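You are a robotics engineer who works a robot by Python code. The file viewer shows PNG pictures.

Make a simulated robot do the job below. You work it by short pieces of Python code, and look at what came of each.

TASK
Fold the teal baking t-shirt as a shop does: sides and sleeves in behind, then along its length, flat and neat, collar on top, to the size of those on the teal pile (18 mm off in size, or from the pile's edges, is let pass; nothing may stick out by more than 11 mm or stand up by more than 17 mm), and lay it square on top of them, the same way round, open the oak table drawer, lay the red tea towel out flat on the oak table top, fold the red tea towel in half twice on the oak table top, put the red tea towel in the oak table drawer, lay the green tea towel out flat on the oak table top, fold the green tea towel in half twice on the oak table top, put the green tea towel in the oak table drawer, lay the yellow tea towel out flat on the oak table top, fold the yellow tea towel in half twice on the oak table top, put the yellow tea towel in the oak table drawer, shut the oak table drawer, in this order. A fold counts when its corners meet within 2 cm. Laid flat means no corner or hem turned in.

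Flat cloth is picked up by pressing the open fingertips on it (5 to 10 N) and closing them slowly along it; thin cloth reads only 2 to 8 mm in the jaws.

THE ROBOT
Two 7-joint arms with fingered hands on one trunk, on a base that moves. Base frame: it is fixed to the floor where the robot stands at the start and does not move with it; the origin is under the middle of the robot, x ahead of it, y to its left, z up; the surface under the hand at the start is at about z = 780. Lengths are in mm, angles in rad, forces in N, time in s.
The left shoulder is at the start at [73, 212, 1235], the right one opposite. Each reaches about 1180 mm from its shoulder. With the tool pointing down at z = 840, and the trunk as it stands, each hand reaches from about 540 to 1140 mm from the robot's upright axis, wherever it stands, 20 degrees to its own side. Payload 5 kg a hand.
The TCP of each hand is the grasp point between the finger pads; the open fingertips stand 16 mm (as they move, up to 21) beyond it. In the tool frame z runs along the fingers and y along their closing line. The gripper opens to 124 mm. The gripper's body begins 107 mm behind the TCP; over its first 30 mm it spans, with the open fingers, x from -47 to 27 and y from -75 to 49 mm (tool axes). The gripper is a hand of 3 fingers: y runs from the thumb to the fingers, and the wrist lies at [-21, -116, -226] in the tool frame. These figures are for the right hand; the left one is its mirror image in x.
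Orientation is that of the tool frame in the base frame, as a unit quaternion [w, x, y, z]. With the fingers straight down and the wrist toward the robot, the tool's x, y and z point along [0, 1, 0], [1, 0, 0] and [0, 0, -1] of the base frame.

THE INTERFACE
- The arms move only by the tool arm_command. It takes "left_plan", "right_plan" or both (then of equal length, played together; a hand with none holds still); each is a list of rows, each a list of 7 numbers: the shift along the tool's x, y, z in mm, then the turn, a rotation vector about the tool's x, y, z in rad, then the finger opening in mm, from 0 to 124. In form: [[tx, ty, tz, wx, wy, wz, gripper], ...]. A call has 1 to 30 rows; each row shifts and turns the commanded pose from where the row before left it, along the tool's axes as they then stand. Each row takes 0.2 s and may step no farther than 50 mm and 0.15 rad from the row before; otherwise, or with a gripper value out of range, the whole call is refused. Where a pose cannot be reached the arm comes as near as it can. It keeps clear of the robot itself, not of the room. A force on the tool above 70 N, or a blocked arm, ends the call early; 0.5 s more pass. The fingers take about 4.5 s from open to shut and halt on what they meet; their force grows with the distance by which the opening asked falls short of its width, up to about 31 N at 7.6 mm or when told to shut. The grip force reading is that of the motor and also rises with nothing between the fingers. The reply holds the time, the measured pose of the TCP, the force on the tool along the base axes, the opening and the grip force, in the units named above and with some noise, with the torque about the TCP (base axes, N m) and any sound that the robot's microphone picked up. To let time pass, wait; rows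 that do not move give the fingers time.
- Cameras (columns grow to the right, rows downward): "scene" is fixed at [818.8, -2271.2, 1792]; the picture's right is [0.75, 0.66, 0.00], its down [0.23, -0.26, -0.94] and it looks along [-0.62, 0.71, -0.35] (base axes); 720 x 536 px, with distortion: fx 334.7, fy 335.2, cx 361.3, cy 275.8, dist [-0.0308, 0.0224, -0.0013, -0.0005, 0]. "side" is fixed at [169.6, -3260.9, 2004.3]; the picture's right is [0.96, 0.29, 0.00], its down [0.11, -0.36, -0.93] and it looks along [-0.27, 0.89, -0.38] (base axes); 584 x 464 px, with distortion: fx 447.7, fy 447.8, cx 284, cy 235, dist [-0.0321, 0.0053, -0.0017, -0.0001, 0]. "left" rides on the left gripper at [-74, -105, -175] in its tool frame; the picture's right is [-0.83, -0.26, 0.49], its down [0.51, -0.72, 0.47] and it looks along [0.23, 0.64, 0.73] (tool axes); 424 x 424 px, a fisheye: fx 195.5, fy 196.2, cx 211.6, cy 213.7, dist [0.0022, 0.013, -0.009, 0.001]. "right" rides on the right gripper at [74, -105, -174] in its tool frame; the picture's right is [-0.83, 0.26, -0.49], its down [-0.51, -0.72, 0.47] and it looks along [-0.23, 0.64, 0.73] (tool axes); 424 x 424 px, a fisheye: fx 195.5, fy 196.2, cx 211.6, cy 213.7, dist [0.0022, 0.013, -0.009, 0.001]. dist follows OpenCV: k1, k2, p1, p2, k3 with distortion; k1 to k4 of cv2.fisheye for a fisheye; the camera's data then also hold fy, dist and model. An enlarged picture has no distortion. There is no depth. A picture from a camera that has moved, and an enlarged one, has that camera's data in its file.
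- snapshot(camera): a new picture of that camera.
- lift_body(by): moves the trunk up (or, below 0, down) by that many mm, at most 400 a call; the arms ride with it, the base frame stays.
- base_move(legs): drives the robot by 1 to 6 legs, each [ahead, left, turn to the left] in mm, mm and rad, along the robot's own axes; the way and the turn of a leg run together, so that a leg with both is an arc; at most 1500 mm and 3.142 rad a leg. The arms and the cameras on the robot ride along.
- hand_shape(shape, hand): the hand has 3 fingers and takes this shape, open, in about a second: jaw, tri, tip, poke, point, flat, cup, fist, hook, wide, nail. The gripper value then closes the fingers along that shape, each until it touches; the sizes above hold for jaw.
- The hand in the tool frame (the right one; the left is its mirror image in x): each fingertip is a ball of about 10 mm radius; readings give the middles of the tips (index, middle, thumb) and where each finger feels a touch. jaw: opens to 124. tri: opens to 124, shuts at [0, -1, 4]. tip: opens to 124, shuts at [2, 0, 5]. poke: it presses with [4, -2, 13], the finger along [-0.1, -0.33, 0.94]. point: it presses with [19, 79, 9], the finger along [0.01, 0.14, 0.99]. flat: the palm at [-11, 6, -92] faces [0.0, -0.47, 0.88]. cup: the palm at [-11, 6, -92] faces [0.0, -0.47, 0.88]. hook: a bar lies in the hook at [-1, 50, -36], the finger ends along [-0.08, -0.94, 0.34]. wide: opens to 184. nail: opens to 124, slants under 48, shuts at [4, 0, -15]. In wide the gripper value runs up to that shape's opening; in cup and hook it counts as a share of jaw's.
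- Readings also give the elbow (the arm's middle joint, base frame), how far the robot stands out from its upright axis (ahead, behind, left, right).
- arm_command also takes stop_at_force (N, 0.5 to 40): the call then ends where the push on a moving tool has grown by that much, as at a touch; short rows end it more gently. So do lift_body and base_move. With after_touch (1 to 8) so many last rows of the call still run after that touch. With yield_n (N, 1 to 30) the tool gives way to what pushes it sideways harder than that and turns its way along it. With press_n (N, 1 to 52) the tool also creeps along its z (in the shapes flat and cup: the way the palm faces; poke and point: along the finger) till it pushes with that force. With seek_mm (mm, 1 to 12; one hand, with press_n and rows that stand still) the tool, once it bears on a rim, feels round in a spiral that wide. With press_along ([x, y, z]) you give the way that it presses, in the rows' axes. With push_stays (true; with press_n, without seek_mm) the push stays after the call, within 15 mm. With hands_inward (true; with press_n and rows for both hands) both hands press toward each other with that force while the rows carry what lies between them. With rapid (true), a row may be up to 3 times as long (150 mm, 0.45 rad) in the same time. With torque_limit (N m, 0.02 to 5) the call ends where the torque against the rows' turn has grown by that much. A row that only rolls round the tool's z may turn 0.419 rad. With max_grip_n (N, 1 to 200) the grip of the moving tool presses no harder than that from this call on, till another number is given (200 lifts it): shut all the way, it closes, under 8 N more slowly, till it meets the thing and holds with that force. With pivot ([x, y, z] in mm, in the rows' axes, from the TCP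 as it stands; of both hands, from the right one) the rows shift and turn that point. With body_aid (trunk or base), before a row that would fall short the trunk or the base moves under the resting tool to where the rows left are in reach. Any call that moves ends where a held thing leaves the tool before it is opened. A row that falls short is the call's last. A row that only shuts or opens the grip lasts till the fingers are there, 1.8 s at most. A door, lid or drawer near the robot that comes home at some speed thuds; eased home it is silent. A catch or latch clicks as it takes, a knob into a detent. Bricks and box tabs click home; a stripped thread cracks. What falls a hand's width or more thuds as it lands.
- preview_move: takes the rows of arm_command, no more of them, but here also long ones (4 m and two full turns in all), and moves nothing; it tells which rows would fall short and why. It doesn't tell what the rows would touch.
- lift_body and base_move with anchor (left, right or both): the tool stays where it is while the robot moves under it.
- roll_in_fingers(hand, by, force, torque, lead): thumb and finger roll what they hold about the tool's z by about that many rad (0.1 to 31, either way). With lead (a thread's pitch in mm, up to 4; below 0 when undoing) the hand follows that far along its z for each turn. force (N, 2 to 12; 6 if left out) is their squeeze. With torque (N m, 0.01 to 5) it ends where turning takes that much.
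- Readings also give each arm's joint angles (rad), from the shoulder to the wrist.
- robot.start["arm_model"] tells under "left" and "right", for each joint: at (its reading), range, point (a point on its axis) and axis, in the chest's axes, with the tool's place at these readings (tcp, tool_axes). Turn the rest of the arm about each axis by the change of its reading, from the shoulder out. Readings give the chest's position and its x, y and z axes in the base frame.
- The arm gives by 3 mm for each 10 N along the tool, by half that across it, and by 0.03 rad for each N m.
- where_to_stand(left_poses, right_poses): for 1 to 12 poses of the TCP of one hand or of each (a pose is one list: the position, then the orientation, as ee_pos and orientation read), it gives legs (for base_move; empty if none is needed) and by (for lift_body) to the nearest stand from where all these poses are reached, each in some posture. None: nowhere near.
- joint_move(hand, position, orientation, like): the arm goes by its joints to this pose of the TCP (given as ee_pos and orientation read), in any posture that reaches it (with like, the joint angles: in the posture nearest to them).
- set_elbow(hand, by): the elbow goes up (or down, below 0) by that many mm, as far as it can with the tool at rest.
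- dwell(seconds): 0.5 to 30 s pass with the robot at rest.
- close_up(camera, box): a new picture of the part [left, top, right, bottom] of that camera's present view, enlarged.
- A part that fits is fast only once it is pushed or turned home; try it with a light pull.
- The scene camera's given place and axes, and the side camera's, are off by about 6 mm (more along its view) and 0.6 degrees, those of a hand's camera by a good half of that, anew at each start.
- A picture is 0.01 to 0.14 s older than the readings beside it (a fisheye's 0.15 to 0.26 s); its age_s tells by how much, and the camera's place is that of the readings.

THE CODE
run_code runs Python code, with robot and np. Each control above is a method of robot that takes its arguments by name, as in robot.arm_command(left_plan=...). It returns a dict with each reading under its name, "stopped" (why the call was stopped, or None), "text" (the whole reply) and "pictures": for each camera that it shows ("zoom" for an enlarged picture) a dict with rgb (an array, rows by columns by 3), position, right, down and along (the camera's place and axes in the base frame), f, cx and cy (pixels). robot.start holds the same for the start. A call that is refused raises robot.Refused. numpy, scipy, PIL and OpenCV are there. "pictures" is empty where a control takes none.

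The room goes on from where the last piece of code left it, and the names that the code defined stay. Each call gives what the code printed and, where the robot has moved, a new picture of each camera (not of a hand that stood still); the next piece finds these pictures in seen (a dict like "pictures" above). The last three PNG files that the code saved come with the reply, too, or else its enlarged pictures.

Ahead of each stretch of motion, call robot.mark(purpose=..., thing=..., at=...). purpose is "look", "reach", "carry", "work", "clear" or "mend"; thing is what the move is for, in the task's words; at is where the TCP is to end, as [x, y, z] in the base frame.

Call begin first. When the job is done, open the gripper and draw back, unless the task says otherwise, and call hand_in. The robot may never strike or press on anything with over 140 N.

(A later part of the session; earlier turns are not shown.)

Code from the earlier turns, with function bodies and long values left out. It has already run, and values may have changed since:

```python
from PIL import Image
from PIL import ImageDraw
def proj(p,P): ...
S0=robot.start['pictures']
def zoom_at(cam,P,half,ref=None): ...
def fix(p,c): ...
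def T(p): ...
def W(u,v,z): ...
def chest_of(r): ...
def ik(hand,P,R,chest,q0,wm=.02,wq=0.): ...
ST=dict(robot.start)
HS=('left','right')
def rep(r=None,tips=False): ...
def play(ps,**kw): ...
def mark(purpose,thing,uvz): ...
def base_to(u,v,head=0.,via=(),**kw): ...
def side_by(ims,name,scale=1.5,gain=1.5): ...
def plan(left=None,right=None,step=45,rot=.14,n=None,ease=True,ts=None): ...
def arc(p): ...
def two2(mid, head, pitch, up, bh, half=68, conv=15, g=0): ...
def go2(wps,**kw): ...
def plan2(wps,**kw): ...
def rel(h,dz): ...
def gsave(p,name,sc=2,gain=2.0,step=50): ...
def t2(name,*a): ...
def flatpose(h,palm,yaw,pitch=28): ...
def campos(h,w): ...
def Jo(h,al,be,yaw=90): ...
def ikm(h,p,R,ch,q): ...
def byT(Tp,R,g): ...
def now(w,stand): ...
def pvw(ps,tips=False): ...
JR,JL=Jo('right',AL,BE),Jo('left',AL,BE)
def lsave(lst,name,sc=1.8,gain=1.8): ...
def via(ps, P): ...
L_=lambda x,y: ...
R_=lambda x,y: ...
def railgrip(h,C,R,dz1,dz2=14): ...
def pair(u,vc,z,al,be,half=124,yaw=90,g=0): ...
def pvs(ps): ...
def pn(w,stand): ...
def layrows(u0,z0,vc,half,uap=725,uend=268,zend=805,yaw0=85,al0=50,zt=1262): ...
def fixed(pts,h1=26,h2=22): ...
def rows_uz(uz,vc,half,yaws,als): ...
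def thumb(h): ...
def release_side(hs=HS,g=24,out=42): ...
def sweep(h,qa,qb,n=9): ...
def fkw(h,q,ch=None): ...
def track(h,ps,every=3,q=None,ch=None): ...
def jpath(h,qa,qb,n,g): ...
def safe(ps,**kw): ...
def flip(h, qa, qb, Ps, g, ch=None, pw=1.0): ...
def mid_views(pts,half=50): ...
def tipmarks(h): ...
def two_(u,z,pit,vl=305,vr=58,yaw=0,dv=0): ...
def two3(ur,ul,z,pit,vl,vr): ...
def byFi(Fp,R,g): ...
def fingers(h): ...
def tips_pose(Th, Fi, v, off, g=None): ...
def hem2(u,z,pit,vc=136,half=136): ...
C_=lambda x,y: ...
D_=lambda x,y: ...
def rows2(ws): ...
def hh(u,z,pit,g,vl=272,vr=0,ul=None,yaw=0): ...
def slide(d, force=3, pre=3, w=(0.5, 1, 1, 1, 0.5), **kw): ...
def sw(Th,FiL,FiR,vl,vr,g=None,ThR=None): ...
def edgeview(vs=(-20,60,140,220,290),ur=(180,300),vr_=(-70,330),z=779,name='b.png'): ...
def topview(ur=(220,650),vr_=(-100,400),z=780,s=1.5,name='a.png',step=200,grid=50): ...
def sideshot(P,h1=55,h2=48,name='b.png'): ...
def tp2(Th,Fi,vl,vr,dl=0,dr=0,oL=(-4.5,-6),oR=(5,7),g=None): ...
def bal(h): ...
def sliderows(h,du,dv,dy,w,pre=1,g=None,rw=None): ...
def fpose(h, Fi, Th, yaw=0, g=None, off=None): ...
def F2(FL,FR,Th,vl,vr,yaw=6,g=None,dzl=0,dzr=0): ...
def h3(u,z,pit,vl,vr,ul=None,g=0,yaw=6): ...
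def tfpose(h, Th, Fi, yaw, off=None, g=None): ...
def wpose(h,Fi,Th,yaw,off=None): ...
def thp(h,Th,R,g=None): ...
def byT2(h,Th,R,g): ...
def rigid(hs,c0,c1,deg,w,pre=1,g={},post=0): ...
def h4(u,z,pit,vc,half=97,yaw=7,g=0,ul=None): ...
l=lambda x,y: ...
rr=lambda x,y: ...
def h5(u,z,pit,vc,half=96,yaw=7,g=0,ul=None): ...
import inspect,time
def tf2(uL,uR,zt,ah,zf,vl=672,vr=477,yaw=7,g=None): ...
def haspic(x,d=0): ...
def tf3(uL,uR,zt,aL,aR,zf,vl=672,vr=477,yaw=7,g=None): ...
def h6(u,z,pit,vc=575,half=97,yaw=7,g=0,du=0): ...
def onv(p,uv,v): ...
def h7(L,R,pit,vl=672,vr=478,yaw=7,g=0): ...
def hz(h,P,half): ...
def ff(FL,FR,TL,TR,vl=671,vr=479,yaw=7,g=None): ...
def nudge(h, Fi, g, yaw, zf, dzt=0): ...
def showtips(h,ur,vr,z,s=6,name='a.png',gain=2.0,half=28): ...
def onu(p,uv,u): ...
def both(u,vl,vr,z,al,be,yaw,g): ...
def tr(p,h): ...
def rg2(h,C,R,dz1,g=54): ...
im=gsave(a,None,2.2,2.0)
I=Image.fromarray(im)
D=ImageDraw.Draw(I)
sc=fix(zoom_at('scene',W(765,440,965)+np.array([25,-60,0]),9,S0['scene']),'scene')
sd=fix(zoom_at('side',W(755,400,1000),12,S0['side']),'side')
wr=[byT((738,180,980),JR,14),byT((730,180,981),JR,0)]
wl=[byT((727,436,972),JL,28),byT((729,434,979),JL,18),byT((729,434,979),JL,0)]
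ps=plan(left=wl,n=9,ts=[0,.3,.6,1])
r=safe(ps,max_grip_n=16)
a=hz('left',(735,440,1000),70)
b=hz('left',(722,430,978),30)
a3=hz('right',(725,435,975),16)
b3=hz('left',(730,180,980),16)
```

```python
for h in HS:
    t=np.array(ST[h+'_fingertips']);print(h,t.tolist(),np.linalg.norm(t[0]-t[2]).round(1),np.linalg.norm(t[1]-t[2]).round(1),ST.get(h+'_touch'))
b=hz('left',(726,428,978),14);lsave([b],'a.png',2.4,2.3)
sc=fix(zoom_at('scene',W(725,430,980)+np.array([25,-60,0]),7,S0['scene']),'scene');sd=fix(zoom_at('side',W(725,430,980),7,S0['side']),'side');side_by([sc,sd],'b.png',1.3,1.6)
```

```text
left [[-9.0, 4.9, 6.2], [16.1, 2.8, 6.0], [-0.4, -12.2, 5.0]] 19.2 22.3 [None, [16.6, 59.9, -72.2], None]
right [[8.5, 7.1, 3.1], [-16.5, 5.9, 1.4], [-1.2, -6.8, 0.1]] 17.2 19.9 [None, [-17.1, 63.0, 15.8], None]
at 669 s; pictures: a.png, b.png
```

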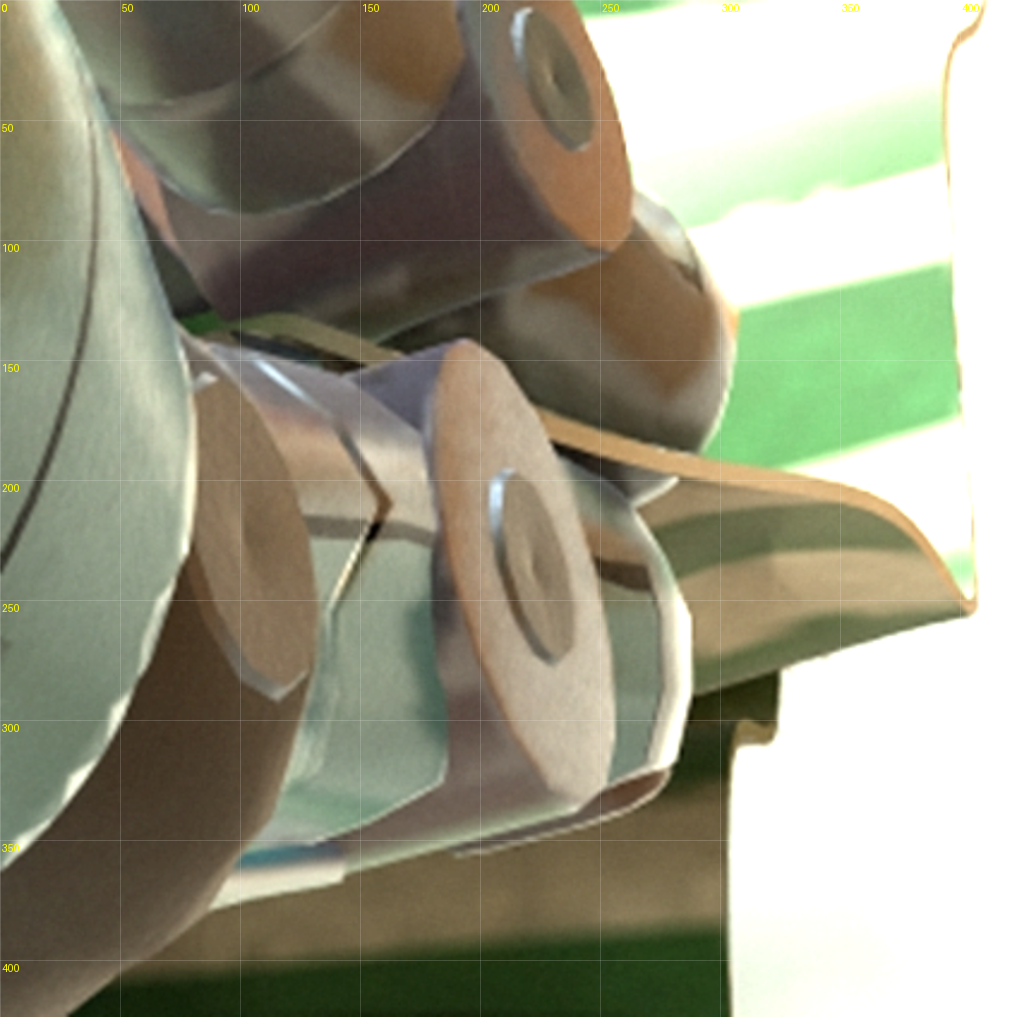

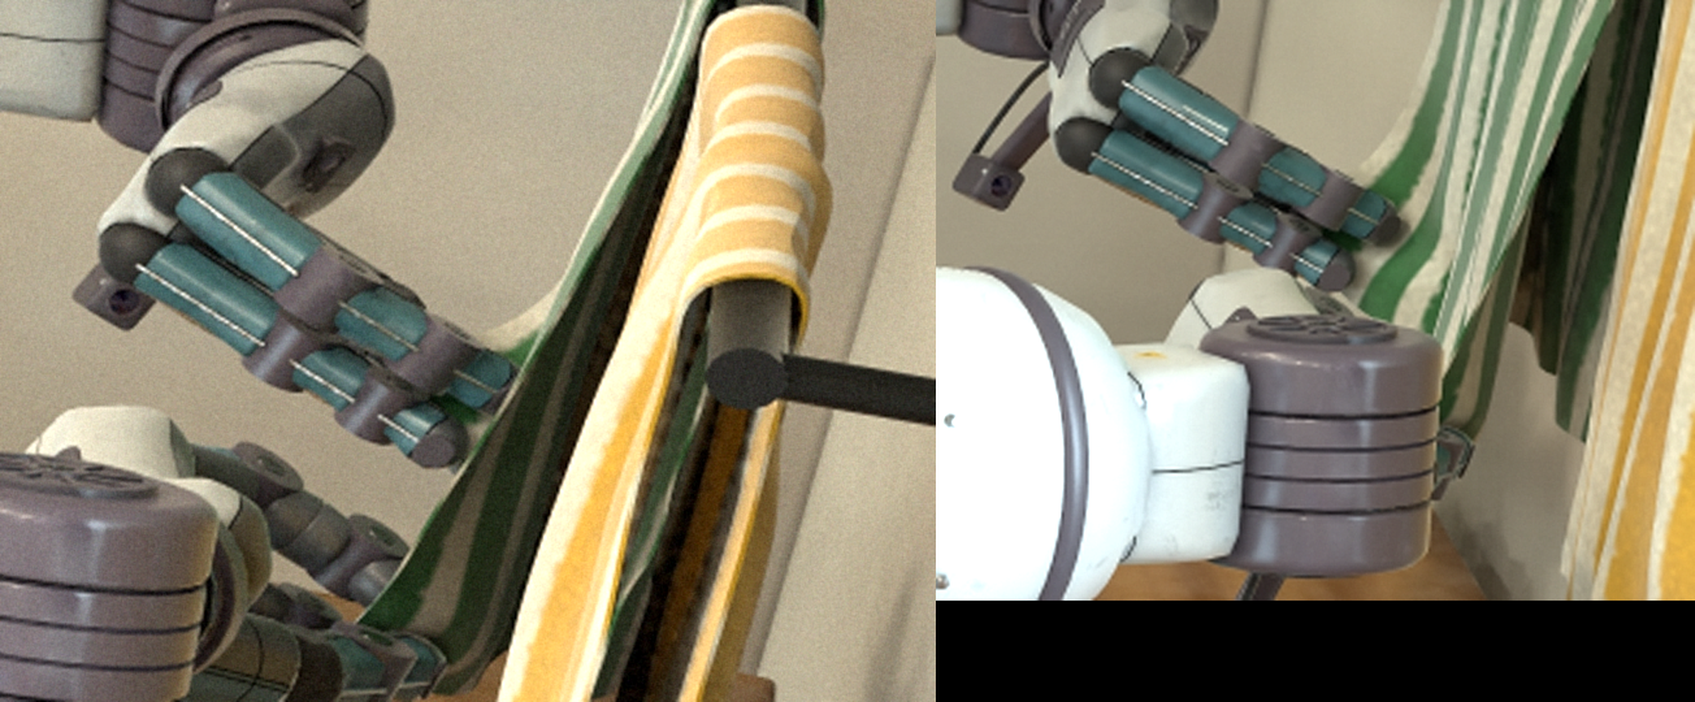

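```python
vc=307
wps=[pair(660,vc,1010,38,45,119),pair(530,vc,1170,42,15,120),pair(380,vc,1440,50,0,120,yaw=85)]
ps=plan2(wps,n=24)
for h in HS: track(h,ps[h],4)
mark('carry','green tea towel',wps[-1]['left'][0])
print(pvs(ps))
r=play({h:ps[h][:7] for h in ps},max_grip_n=16);rep(r)
if not r['stopped'] and min(ST['left_gripper_force'],ST['right_gripper_force'])>10:
    side_by([robot.snapshot(camera='left')['pictures']['left'],robot.snapshot(camera='right')['pictures']['right']],'c.png',2,1.6)
A,B=sideshot((680,300,1050),45,40)
```

```text
l [ 668.  429. 1000.] [-120.   24.   55.] [ 1.51  0.67 -0.91  1.2  -0.77  1.04  0.95] 0 [ 180.  790. 1050.]
    l [ 598.  429. 1063.] [-113.   33.   39.] [ 1.58  0.79 -0.97  1.39 -0.71  1.03  1.34] 0 [ 160.  830. 1090.]
    l [ 528.  430. 1164.] [-103.   40.   20.] [ 1.7   0.89 -1.01  1.54 -0.63  1.05  1.74] 0 [ 140.  860. 1140.]
    l [ 468.  430. 1258.] [-98.  44.  14.] [ 1.79  0.98 -0.99  1.69 -0.56  0.98  1.96] 0 [ 120.  890. 1180.]
    l [ 414.  430. 1356.] [-91.  48.   6.] [ 1.92  1.04 -0.99  1.79 -0.5   0.93  2.19] 0 [ 100.  910. 1220.]
    l [ 377.  430. 1435.] [-85.  50.   0.] [ 2.05  1.07 -1.    1.81 -0.46  0.89  2.37] 0 [  90.  920. 1260.]
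    r [ 672.  186. 1007.] [120.  24. -55.] [ 1.61  0.69 -1.08  1.19 -0.63  0.99  0.89] 0 [ 190. -190. 1080.]
    r [ 603.  186. 1074.] [113.  33. -39.] [ 1.7   0.8  -1.14  1.38 -0.59  0.98  1.28] 0 [ 170. -230. 1130.]
    r [ 533.  185. 1173.] [103.  40. -20.] [ 1.83  0.89 -1.18  1.52 -0.51  1.01  1.68] 0 [ 150. -260. 1180.]
    r [ 473.  185. 1267.] [ 98.  44. -14.] [ 1.92  0.99 -1.16  1.68 -0.46  0.94  1.9 ] 0 [ 120. -290. 1210.]
    r [ 419.  185. 1365.] [91. 48. -6.] [ 2.05  1.04 -1.15  1.77 -0.41  0.89  2.13] 0 [ 100. -310. 1250.]
    r [ 382.  185. 1444.] [85. 50. -0.] [ 2.17  1.06 -1.15  1.79 -0.38  0.86  2.31] 0 [  90. -310. 1280.]
24: every row is in reach
left [ 615.6  429.7 1041. ] [-115.2   30.9   42.7] open 0.0 gf 16.5 F [ 0.3  0.2 -0.4] q [ 1.55  0.76 -0.95  1.35 -0.74  1.03  1.25] dcmd [-0.5  0.5  0.6]
right [ 621.3  185.5 1052.6] [115.1  31.1 -42.7] open 5.1 gf 16.3 F [ 0.4 -0.4  0.2] q [ 1.67  0.77 -1.13  1.34 -0.61  0.98  1.19] dcmd [-0.4 -0.5  1. ]
t: 671.3 | left joints allow a turn about the tool's z of: [6.283, -4.712] | right joints allow a turn about the tool's z of: [3.84, -6.283] | trunk travel left (down, up): [-431.0, 133.0] | robot x, y, heading: [-261.2, 288.4, 0.051] | stands out: [890.0, 260.0, 610.0, 610.0] | chest position: [-205.0, 291.3, 1245.9] | stops so far: 1
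at 671 s; pictures: scene, right, left, side, c.png, b.png
```

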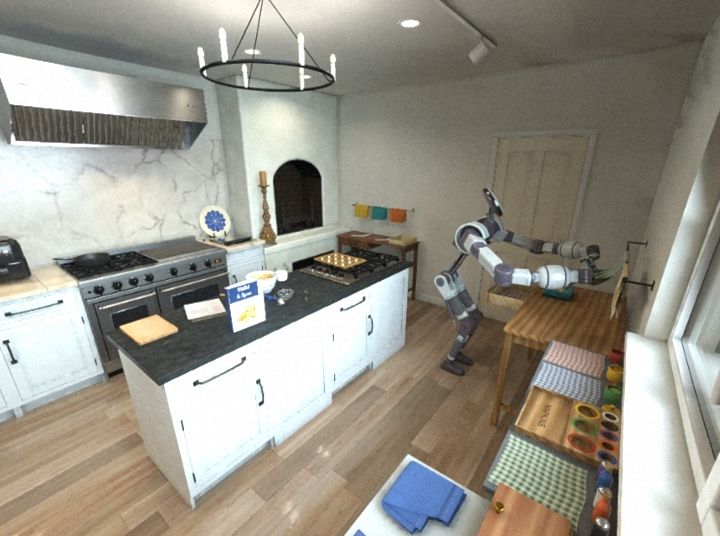

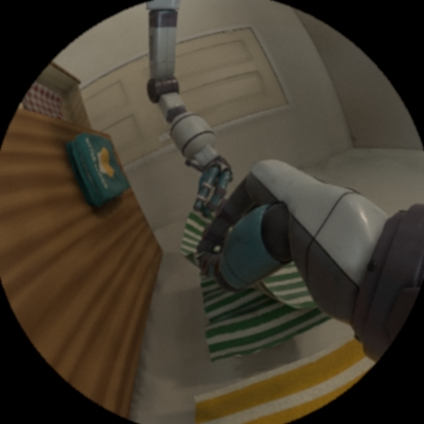

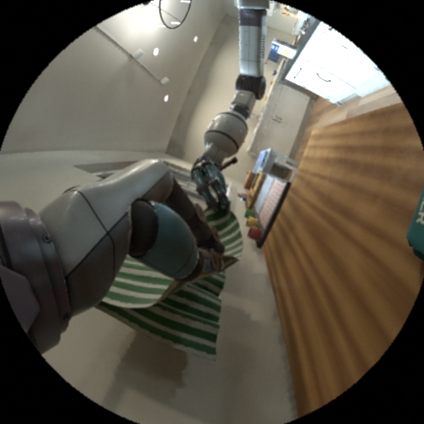

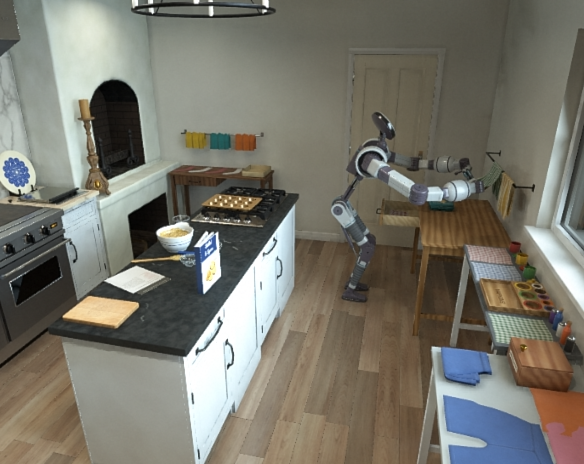

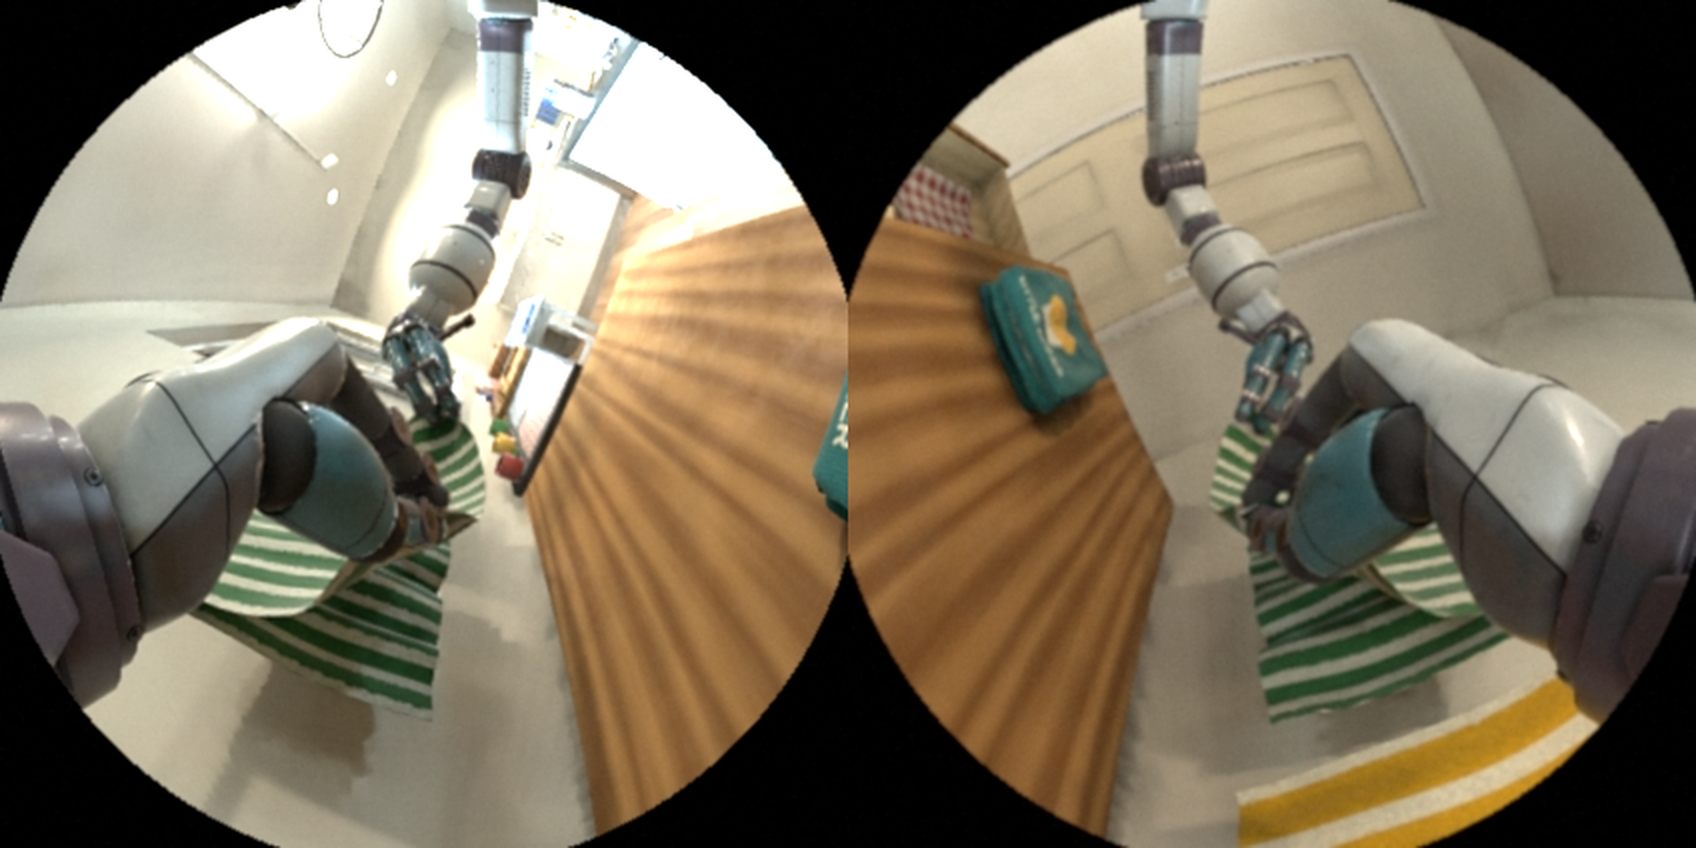

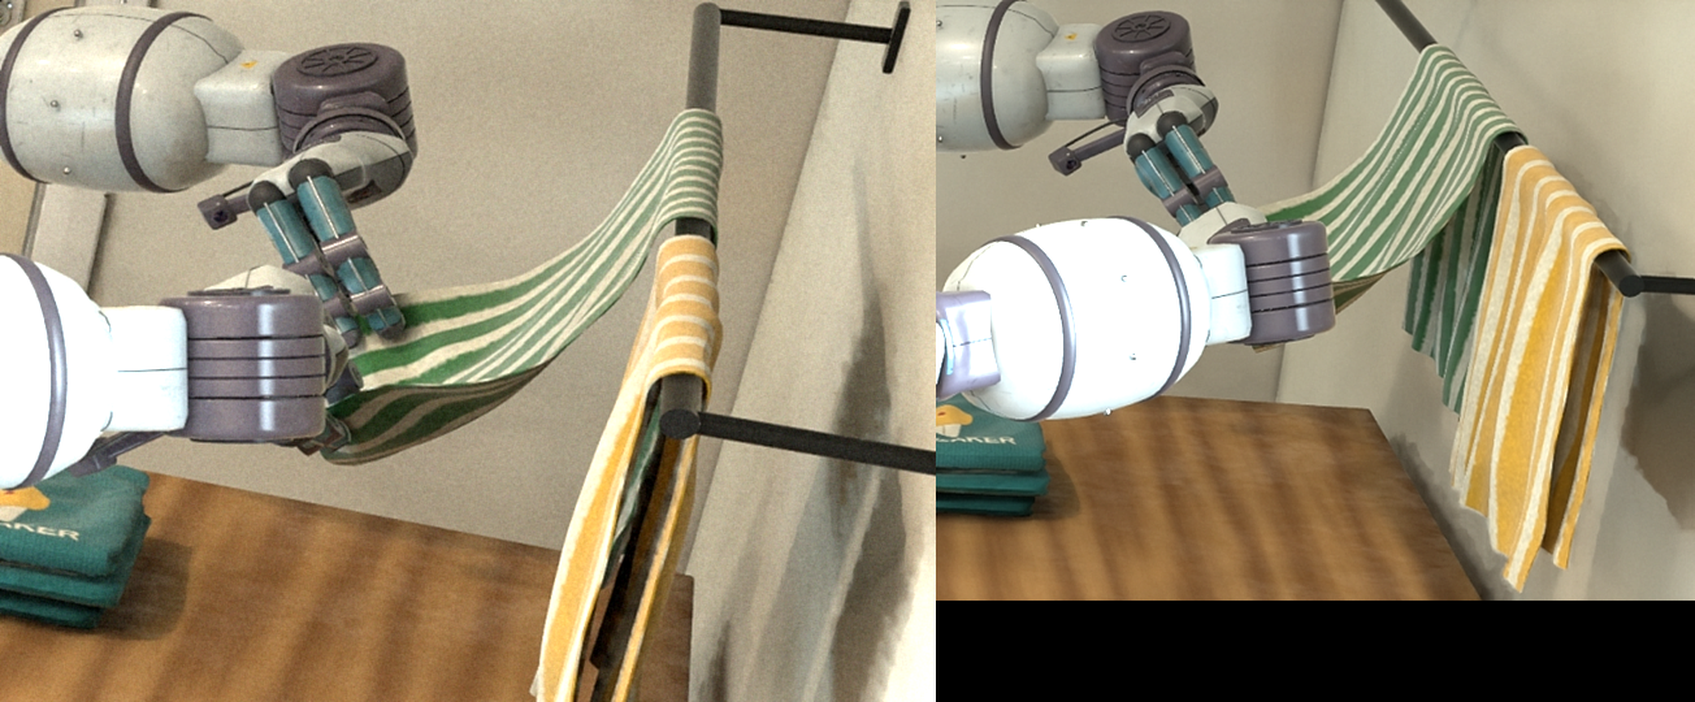

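```python
wps=[pair(530,vc,1170,42,15,123),pair(380,vc,1440,50,0,124,yaw=85)]
ps=plan2(wps,n=17)
r=safe(ps);rep(r)
if not r['stopped']:
    mark('carry','green tea towel',(240,265,1435))
    r=base_to(-381,134,0);rep(r)
A,B=sideshot((260,140,1150),70,62)
```

```text
17: every row is in reach
left [ 376.1  435.  1436. ] [-85.3  50.    0.3] open 0.0 gf 16.2 F [ 0.4 -0.3 -0.9] q [ 1.98  1.06 -0.92  1.81 -0.5   0.92  2.4 ] dcmd [-0.9  1.   1. ]
right [ 381.3  181.6 1443.7] [85.3 50.2 -0.4] open 5.1 gf 15.9 F [ 0.5 -0.5 -0.1] q [ 2.14  1.07 -1.12  1.8  -0.39  0.87  2.31] dcmd [-0.7  0.6 -0.3]
t: 675.3 | left joints allow a turn about the tool's z of: [5.76, -0.524] | right joints allow a turn about the tool's z of: [0.524, -5.76] | trunk travel left (down, up): [-431.0, 133.0] | robot x, y, heading: [-261.2, 288.4, 0.051] | stands out: [690.0, 260.0, 710.0, 700.0] | chest position: [-206.0, 291.1, 1249.9] | stops so far: 1
left [ 237.9  268.4 1436.1] [-85.1  50.    0.2] open 0.0 gf 16.1 F [ 0.2 -0.1 -0.9] q [ 1.98  1.06 -0.92  1.81 -0.5   0.92  2.4 ] dcmd [0. 0. 0.]
right [ 244.    15.3 1444.2] [85.5 50.1 -0.2] open 5.1 gf 16.0 F [ 0.6 -0.2  0. ] q [ 2.14  1.07 -1.12  1.8  -0.39  0.87  2.31] dcmd [0. 0. 0.]
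t: 678.0 | trunk travel left (down, up): [-435.0, 128.0] | robot x, y, heading: [-386.4, 109.1, 0.061] | stands out: [690.0, 260.0, 710.0, 700.0] | chest position: [-333.2, 114.5, 1249.9] | stops so far: 1
at 678 s; pictures: scene, right, left, side, b.png
```

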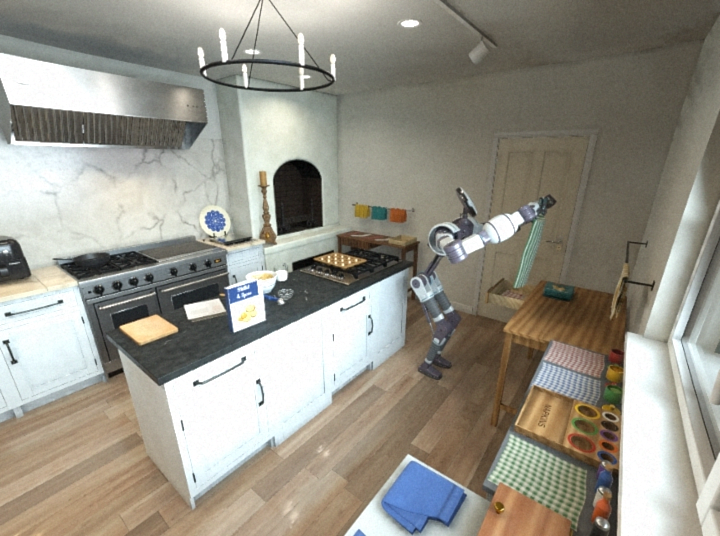

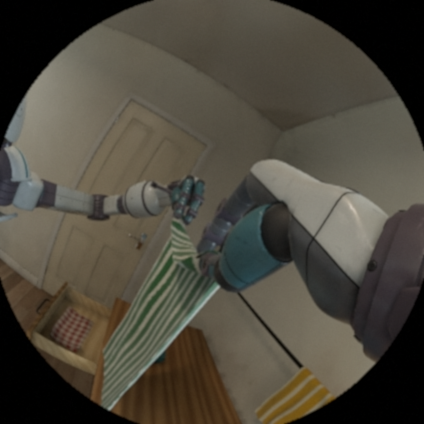

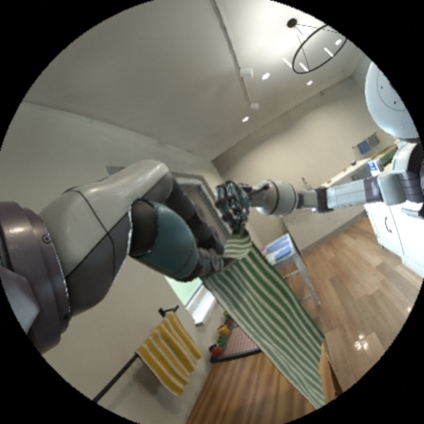

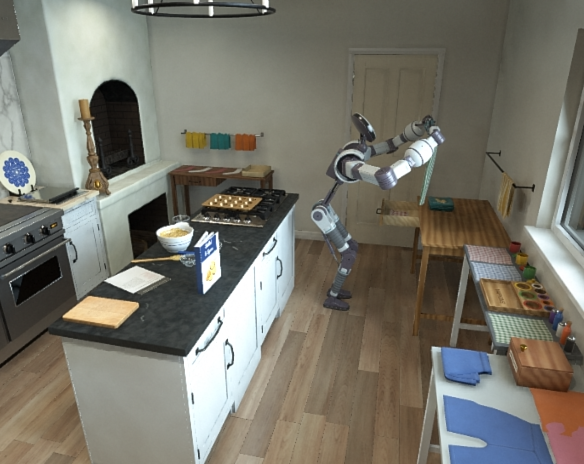

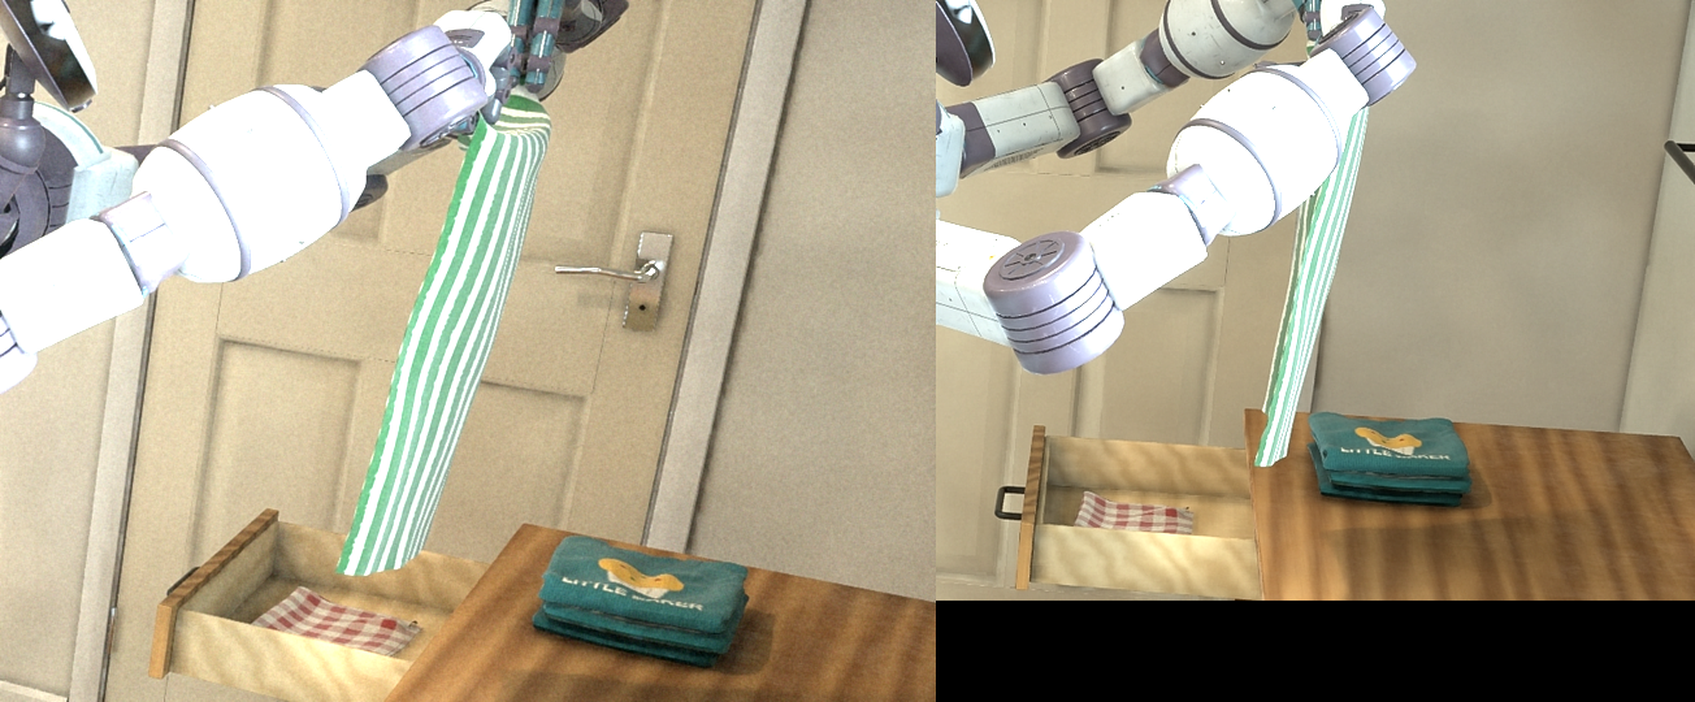

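```python
a=hz('left',(250,110,1400),50);b=hz('right',(250,170,1400),50);lsave([a,b],'a.png',2,1.8)
sc=fix(zoom_at('scene',W(240,140,980)+np.array([25,-60,0]),16,S0['scene']),'scene');sd=fix(zoom_at('side',W(240,140,980),14,S0['side']),'side')
lsave([sc],'b.png',1.6,1.2);lsave([sd],'c.png',1.8,1.2)
```

```text
at 680 s; pictures: a.png, b.png, c.png
```

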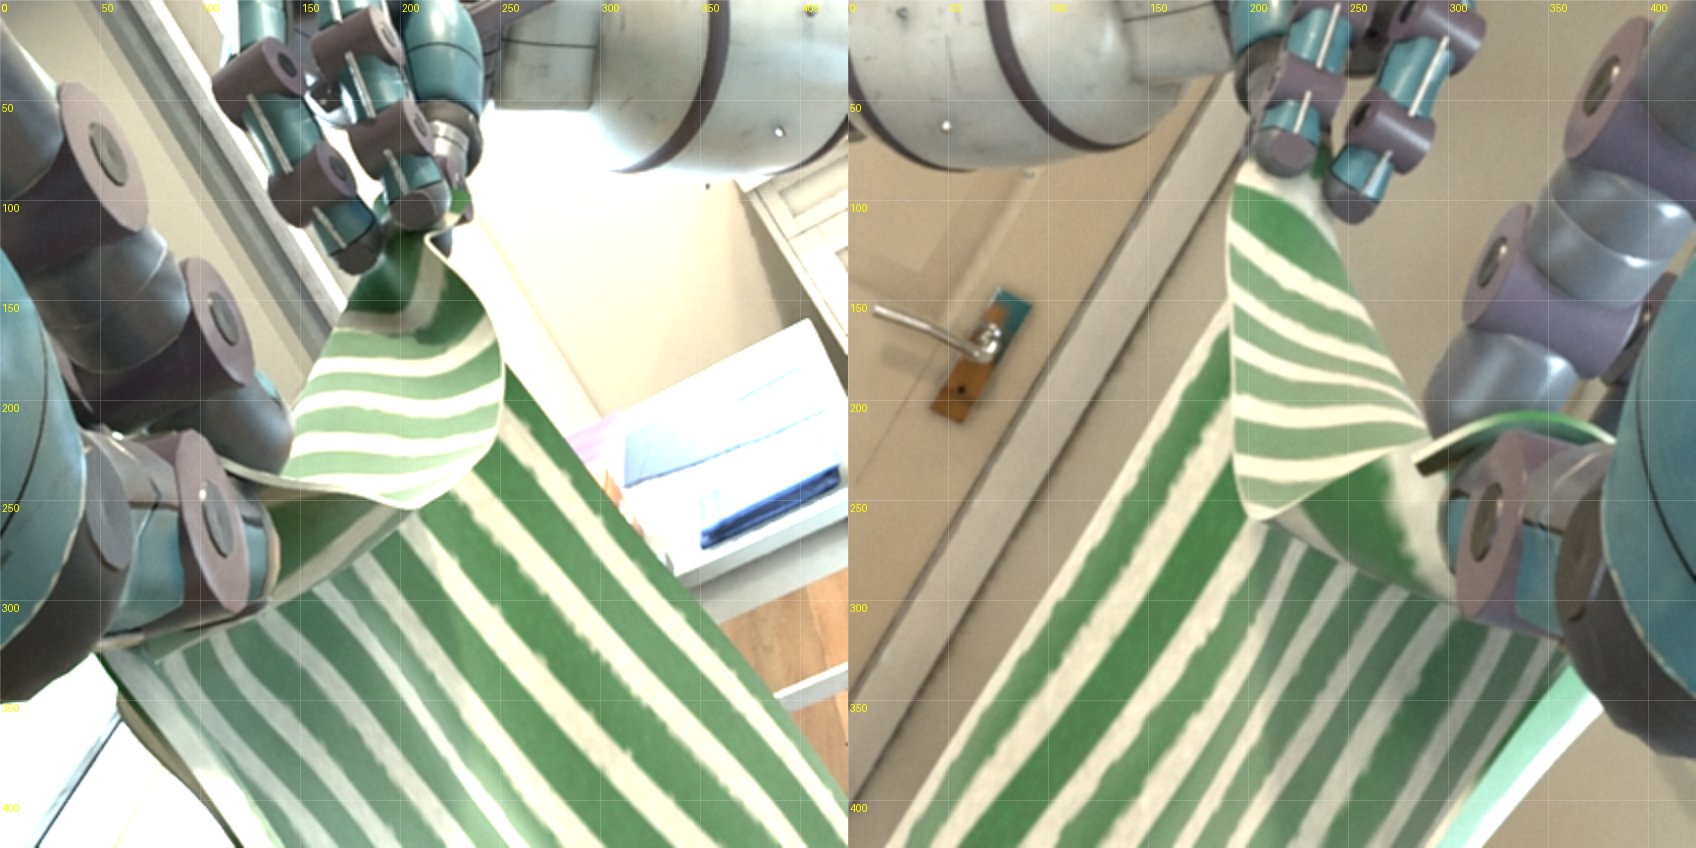

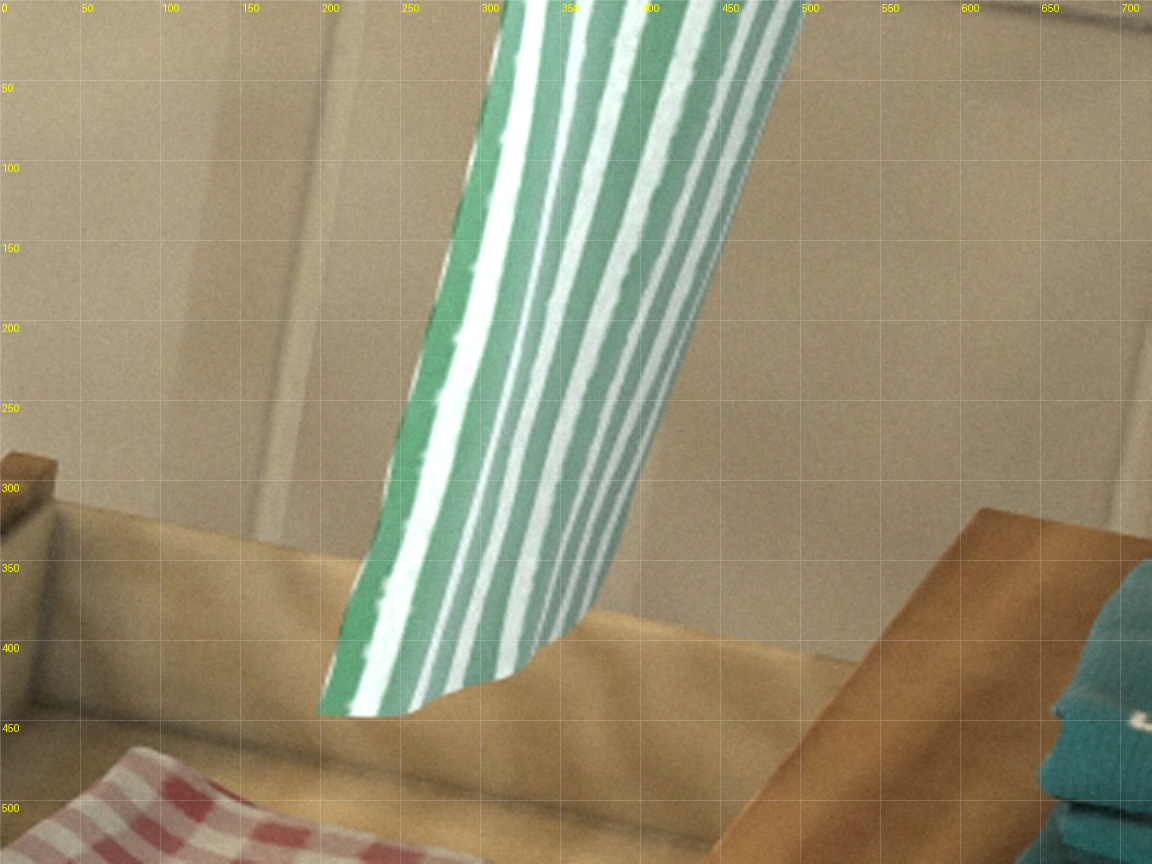

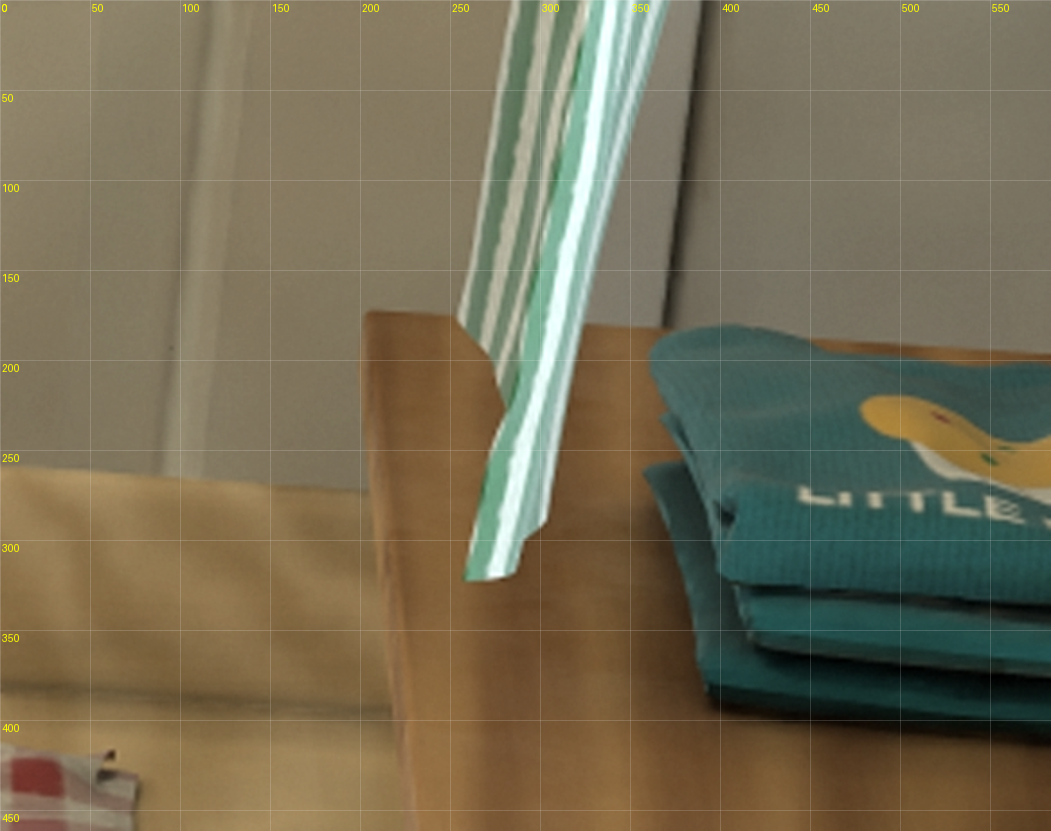

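```python
t2('R bottom',(sc,(198,445)),(sd,(258,322)));print(onv(sd,(254,176),280).round(),onv(sd,(302,288),110).round())
t2('hem mid',(tr(a,'left'),(243,222)),(tr(b,'right'),(192,215)))
vc=140
ps=plan2([pair(470,vc,1375,47,0,128,yaw=78),pair(716,vc,1300,45,0,129,yaw=70)],n=16)
for h in HS: track(h,ps[h],4)
print(pvs(ps))
```

```text
R bottom [211.9 -29.2 971.3] [0.3, 0.3]
[223. 280. 952.] [241. 110. 946.]
hem mid [ 231.7  139.3 1392.6] [0.4, 0.4]
    l [ 352.  270. 1404.] [-82.  48.   0.] [ 2.    0.92 -1.01  1.56 -0.56  0.98  2.29] 0 [   0.  710. 1250.]
    l [ 482.  271. 1365.] [-77.  47.  -0.] [ 2.03  0.73 -1.07  1.19 -0.61  1.07  2.16] 0 [  70.  640. 1250.]
    l [ 612.  272. 1326.] [-73.  46.  -0.] [ 2.1   0.44 -1.1   0.59 -0.64  1.24  1.94] 0 [ 140.  520. 1280.]
    l [ 713.  272. 1295.] [-70.  45.   0.] [ 2.14  0.22 -1.11  0.16 -0.65  1.2   1.76] 23 [ 160.  420. 1300.]
    r [ 358.   12. 1412.] [82. 49. -0.] [ 2.12  0.93 -1.18  1.55 -0.45  0.93  2.22] 0 [   0. -440. 1280.]
    r [ 488.   10. 1374.] [77. 47.  0.] [ 2.12  0.74 -1.22  1.18 -0.5   1.03  2.1 ] 0 [  70. -370. 1280.]
    r [ 618.    9. 1335.] [73. 46.  0.] [ 2.15  0.42 -1.24  0.55 -0.52  1.22  1.91] 0 [ 140. -240. 1300.]
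    r [ 718.    9. 1304.] [70. 45. -0.] [ 2.16  0.22 -1.23  0.16 -0.53  1.17  1.76] 24 [ 160. -150. 1310.]
16: left hand would fall short: row 13, 14, 15, 16 (row 13: the arm is stretched; short by 5.0 mm and 0.0 rad; no clear posture reaches the last pose from here; it does with  / right hand would fall short: row 13, 14, 15, 16 (row 13: the arm is stretched; short by 10.0 mm and 0.0 rad; no clear posture reaches the last pose from here; it does wit
at 680 s; pictures: scene, side
```

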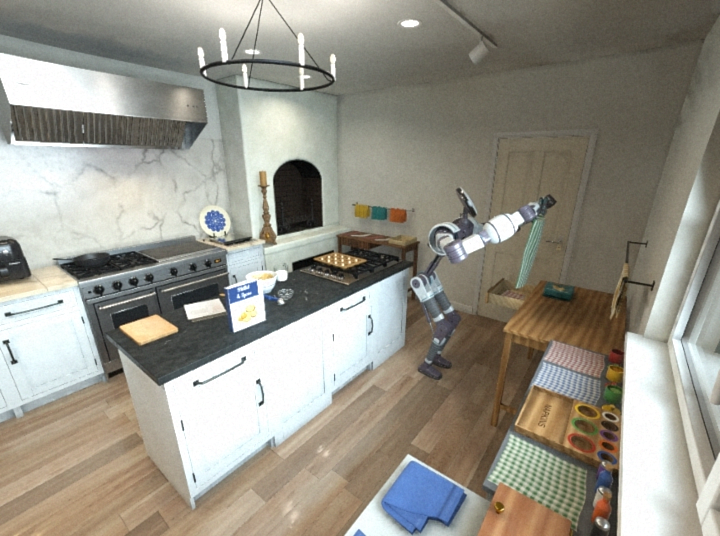

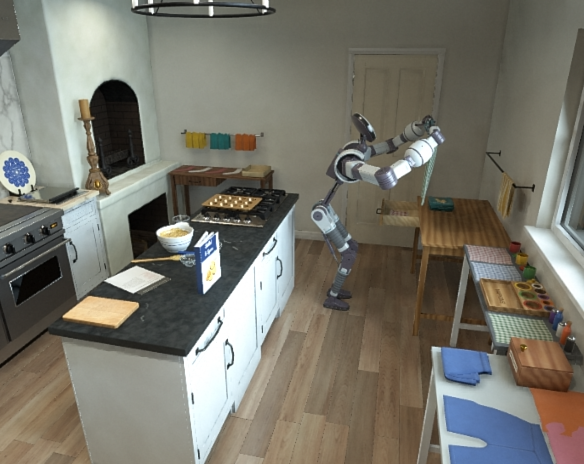

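```python
ch=chest_of(ST);print(T(ch[0]).round(),ch[1].round(2))
for (al,be,yw) in [(45,0,70),(50,0,60),(45,12,70),(45,20,75),(40,20,70),(55,0,55)]:
    ps=plan2([pair(470,vc,1375,47,be/2,128,yaw=(85+yw)/2),pair(712,vc,1290,al,be,129,yaw=yw)],n=16)
    q=np.array(ST['left_joint angles'])
    for P,R,g in ps['left']: s=ik('left',P,R,ch,q,.01,.03);s=ik('left',P,R,ch,s[0],.002,.01);q=s[0]
    print((al,be,yw),q.round(2),round(s[1]),pvs(ps)[:150])
```

```text
[-326.  134. 1250.] [[ 0.89 -0.06  0.45]
 [ 0.05  1.    0.03]
 [-0.45  0.    0.89]]
(45, 0, 70) [ 2.13  0.23 -1.11  0.16 -0.65  1.21  1.75] 21 16: left hand would fall short: row 14, 15, 16 (row 14: the arm is stretched; short by 33.0 mm and 0.017 rad; no clear posture reaches the last pose f
(50, 0, 60) [ 2.11  0.23 -1.06  0.16 -0.64  1.13  1.75] 3 16: left hand would fall short: row 16 (row 16: the arm is stretched; short by 10.0 mm and 0.0 rad; no clear posture reaches the last pose from here; 
(45, 12, 70) [ 2.12  0.23 -1.03  0.16 -0.65  1.22  1.53] 14 16: left hand would fall short: row 14, 15, 16 (row 14: the arm is stretched; short by 13.0 mm and 0.0 rad; no clear posture reaches the last pose fro
(45, 20, 75) [ 2.11  0.23 -1.    0.16 -0.65  1.27  1.37] 19 16: left hand would fall short: row 14, 15, 16 (row 14: the arm is stretched; short by 28.0 mm and 0.017 rad; no clear posture reaches the last pose f
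(40, 20, 70) [ 2.13  0.22 -1.03  0.16 -0.7   1.22  1.43] 10 16: left hand would fall short: row 15, 16 (row 15: the arm is stretched; short by 23.0 mm and 0.017 rad; no clear posture reaches the last pose from 
(55, 0, 55) [ 1.99  0.38 -1.02  0.54 -0.64  0.89  1.83] 0 16: every row is in reach
at 680 s; pictures: scene, side
```

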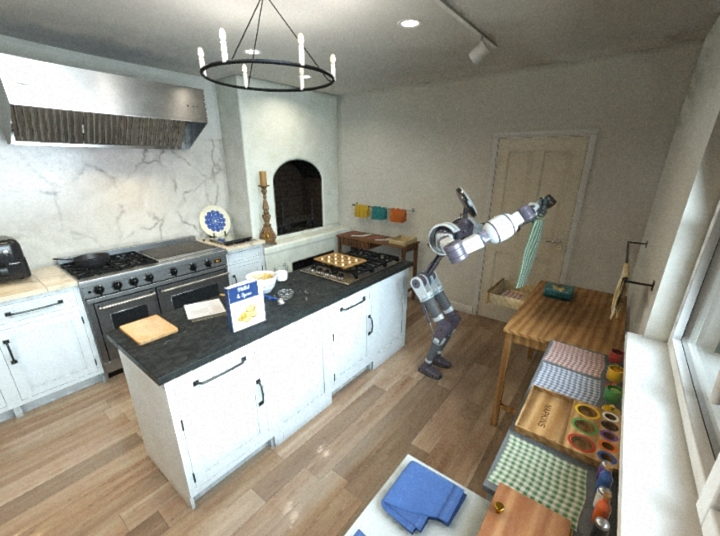

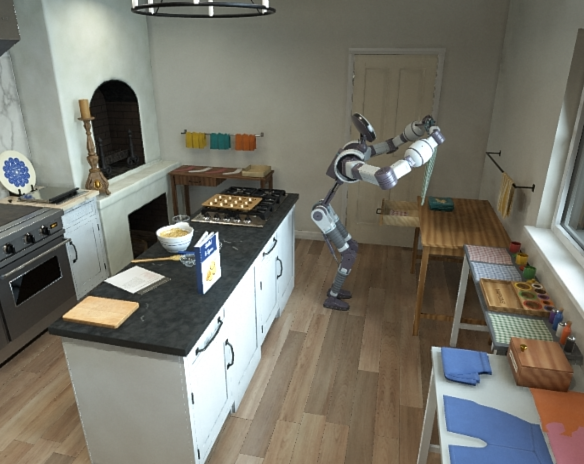

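```python
def lay(uz,vc,half,yaws,als):
    ps={'left':[],'right':[]};half=np.broadcast_to(half,len(uz))
    for (u,z),yw,al,hf in zip(uz,yaws,als,half):
        w=pair(u,vc,z,al,0,hf,yaw=yw)
        for h in ps: ps[h].append((W(*w[h][0]),w[h][1],0))
    return ps
n=18;s=np.arange(1,n+1)/n;s=s-np.sin(2*np.pi*s)/(2*np.pi)*.85
ps=lay(list(zip(241+s*(710-241),1440+s*(1288-1440))),140,124+s*5,85+s*(58-85),50+3*s)
mark('carry','green tea towel',(710,272,1283))
r=safe(ps);rep(r)
time.sleep(1.5)
A,B=sideshot((680,140,900),50,44)
```

```text
18: every row is in reach
Traceback (most recent call last):
  File "code246", line 10, in <module>
    r=safe(ps);rep(r)
  File "code117", line 13, in safe
    return play(ps,**kw)
  File "code9", line 54, in play
    r=upd(robot.arm_command(**a,**kw))
          ~~~~~~~~~~~~~~~~~^^^^^^^^^^
Refused: row 9 steps farther than a row can; nothing moved
at 680 s; pictures: scene, side
```

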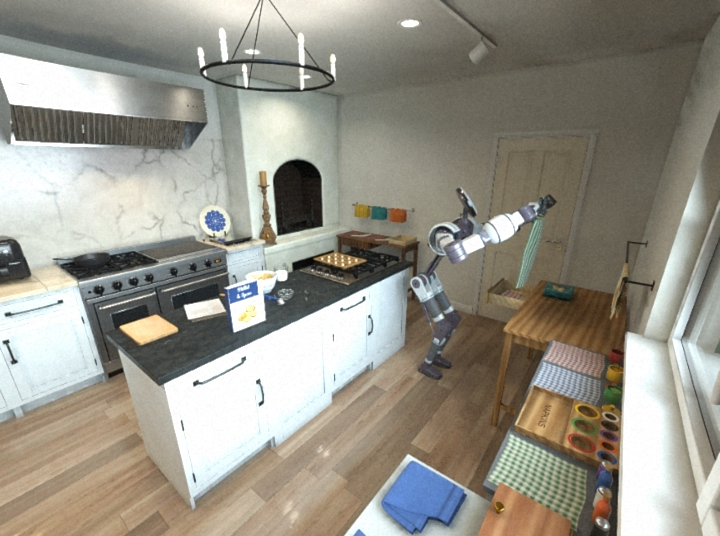

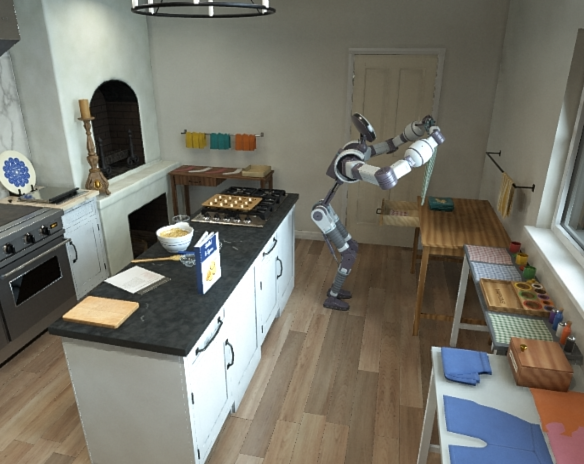

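```python
n=20;s=np.arange(1,n+1)/n;s=s-np.sin(2*np.pi*s)/(2*np.pi)*.85
ps=lay(list(zip(241+s*(710-241),1440+s*(1288-1440))),140,124+s*5,85+s*(58-85),50+3*s)
r=safe(ps);rep(r)
time.sleep(1.5)
A,B=sideshot((680,140,900),50,44)
```

```text
20: every row is in reach
left [ 708.6  273.  1282.9] [-58.2  53.3   0.2] open 0.0 gf 15.8 F [ 0.1 -1.7 -0.8] q [ 2.04  0.3  -0.97  0.34 -0.68  1.04  1.79] dcmd [ 1.6  1.  -0.1]
right [ 712.7    9.6 1290.5] [58.1 53.  -0.1] open 5.0 gf 15.6 F [ 0.6  1.1 -0.1] q [ 2.09  0.27 -1.12  0.28 -0.53  1.04  1.76] dcmd [ 0.7  0.6 -1.5]
t: 684.9 | left joints allow a turn about the tool's z of: [0.0, -0.698] | right joints allow a turn about the tool's z of: [0.873, 0.0] | trunk travel left (down, up): [-435.0, 128.0] | robot x, y, heading: [-386.4, 109.1, 0.061] | stands out: [1130.0, 260.0, 440.0, 420.0] | chest position: [-333.0, 114.8, 1249.9] | stops so far: 1
at 686 s; pictures: scene, right, left, side, b.png
```

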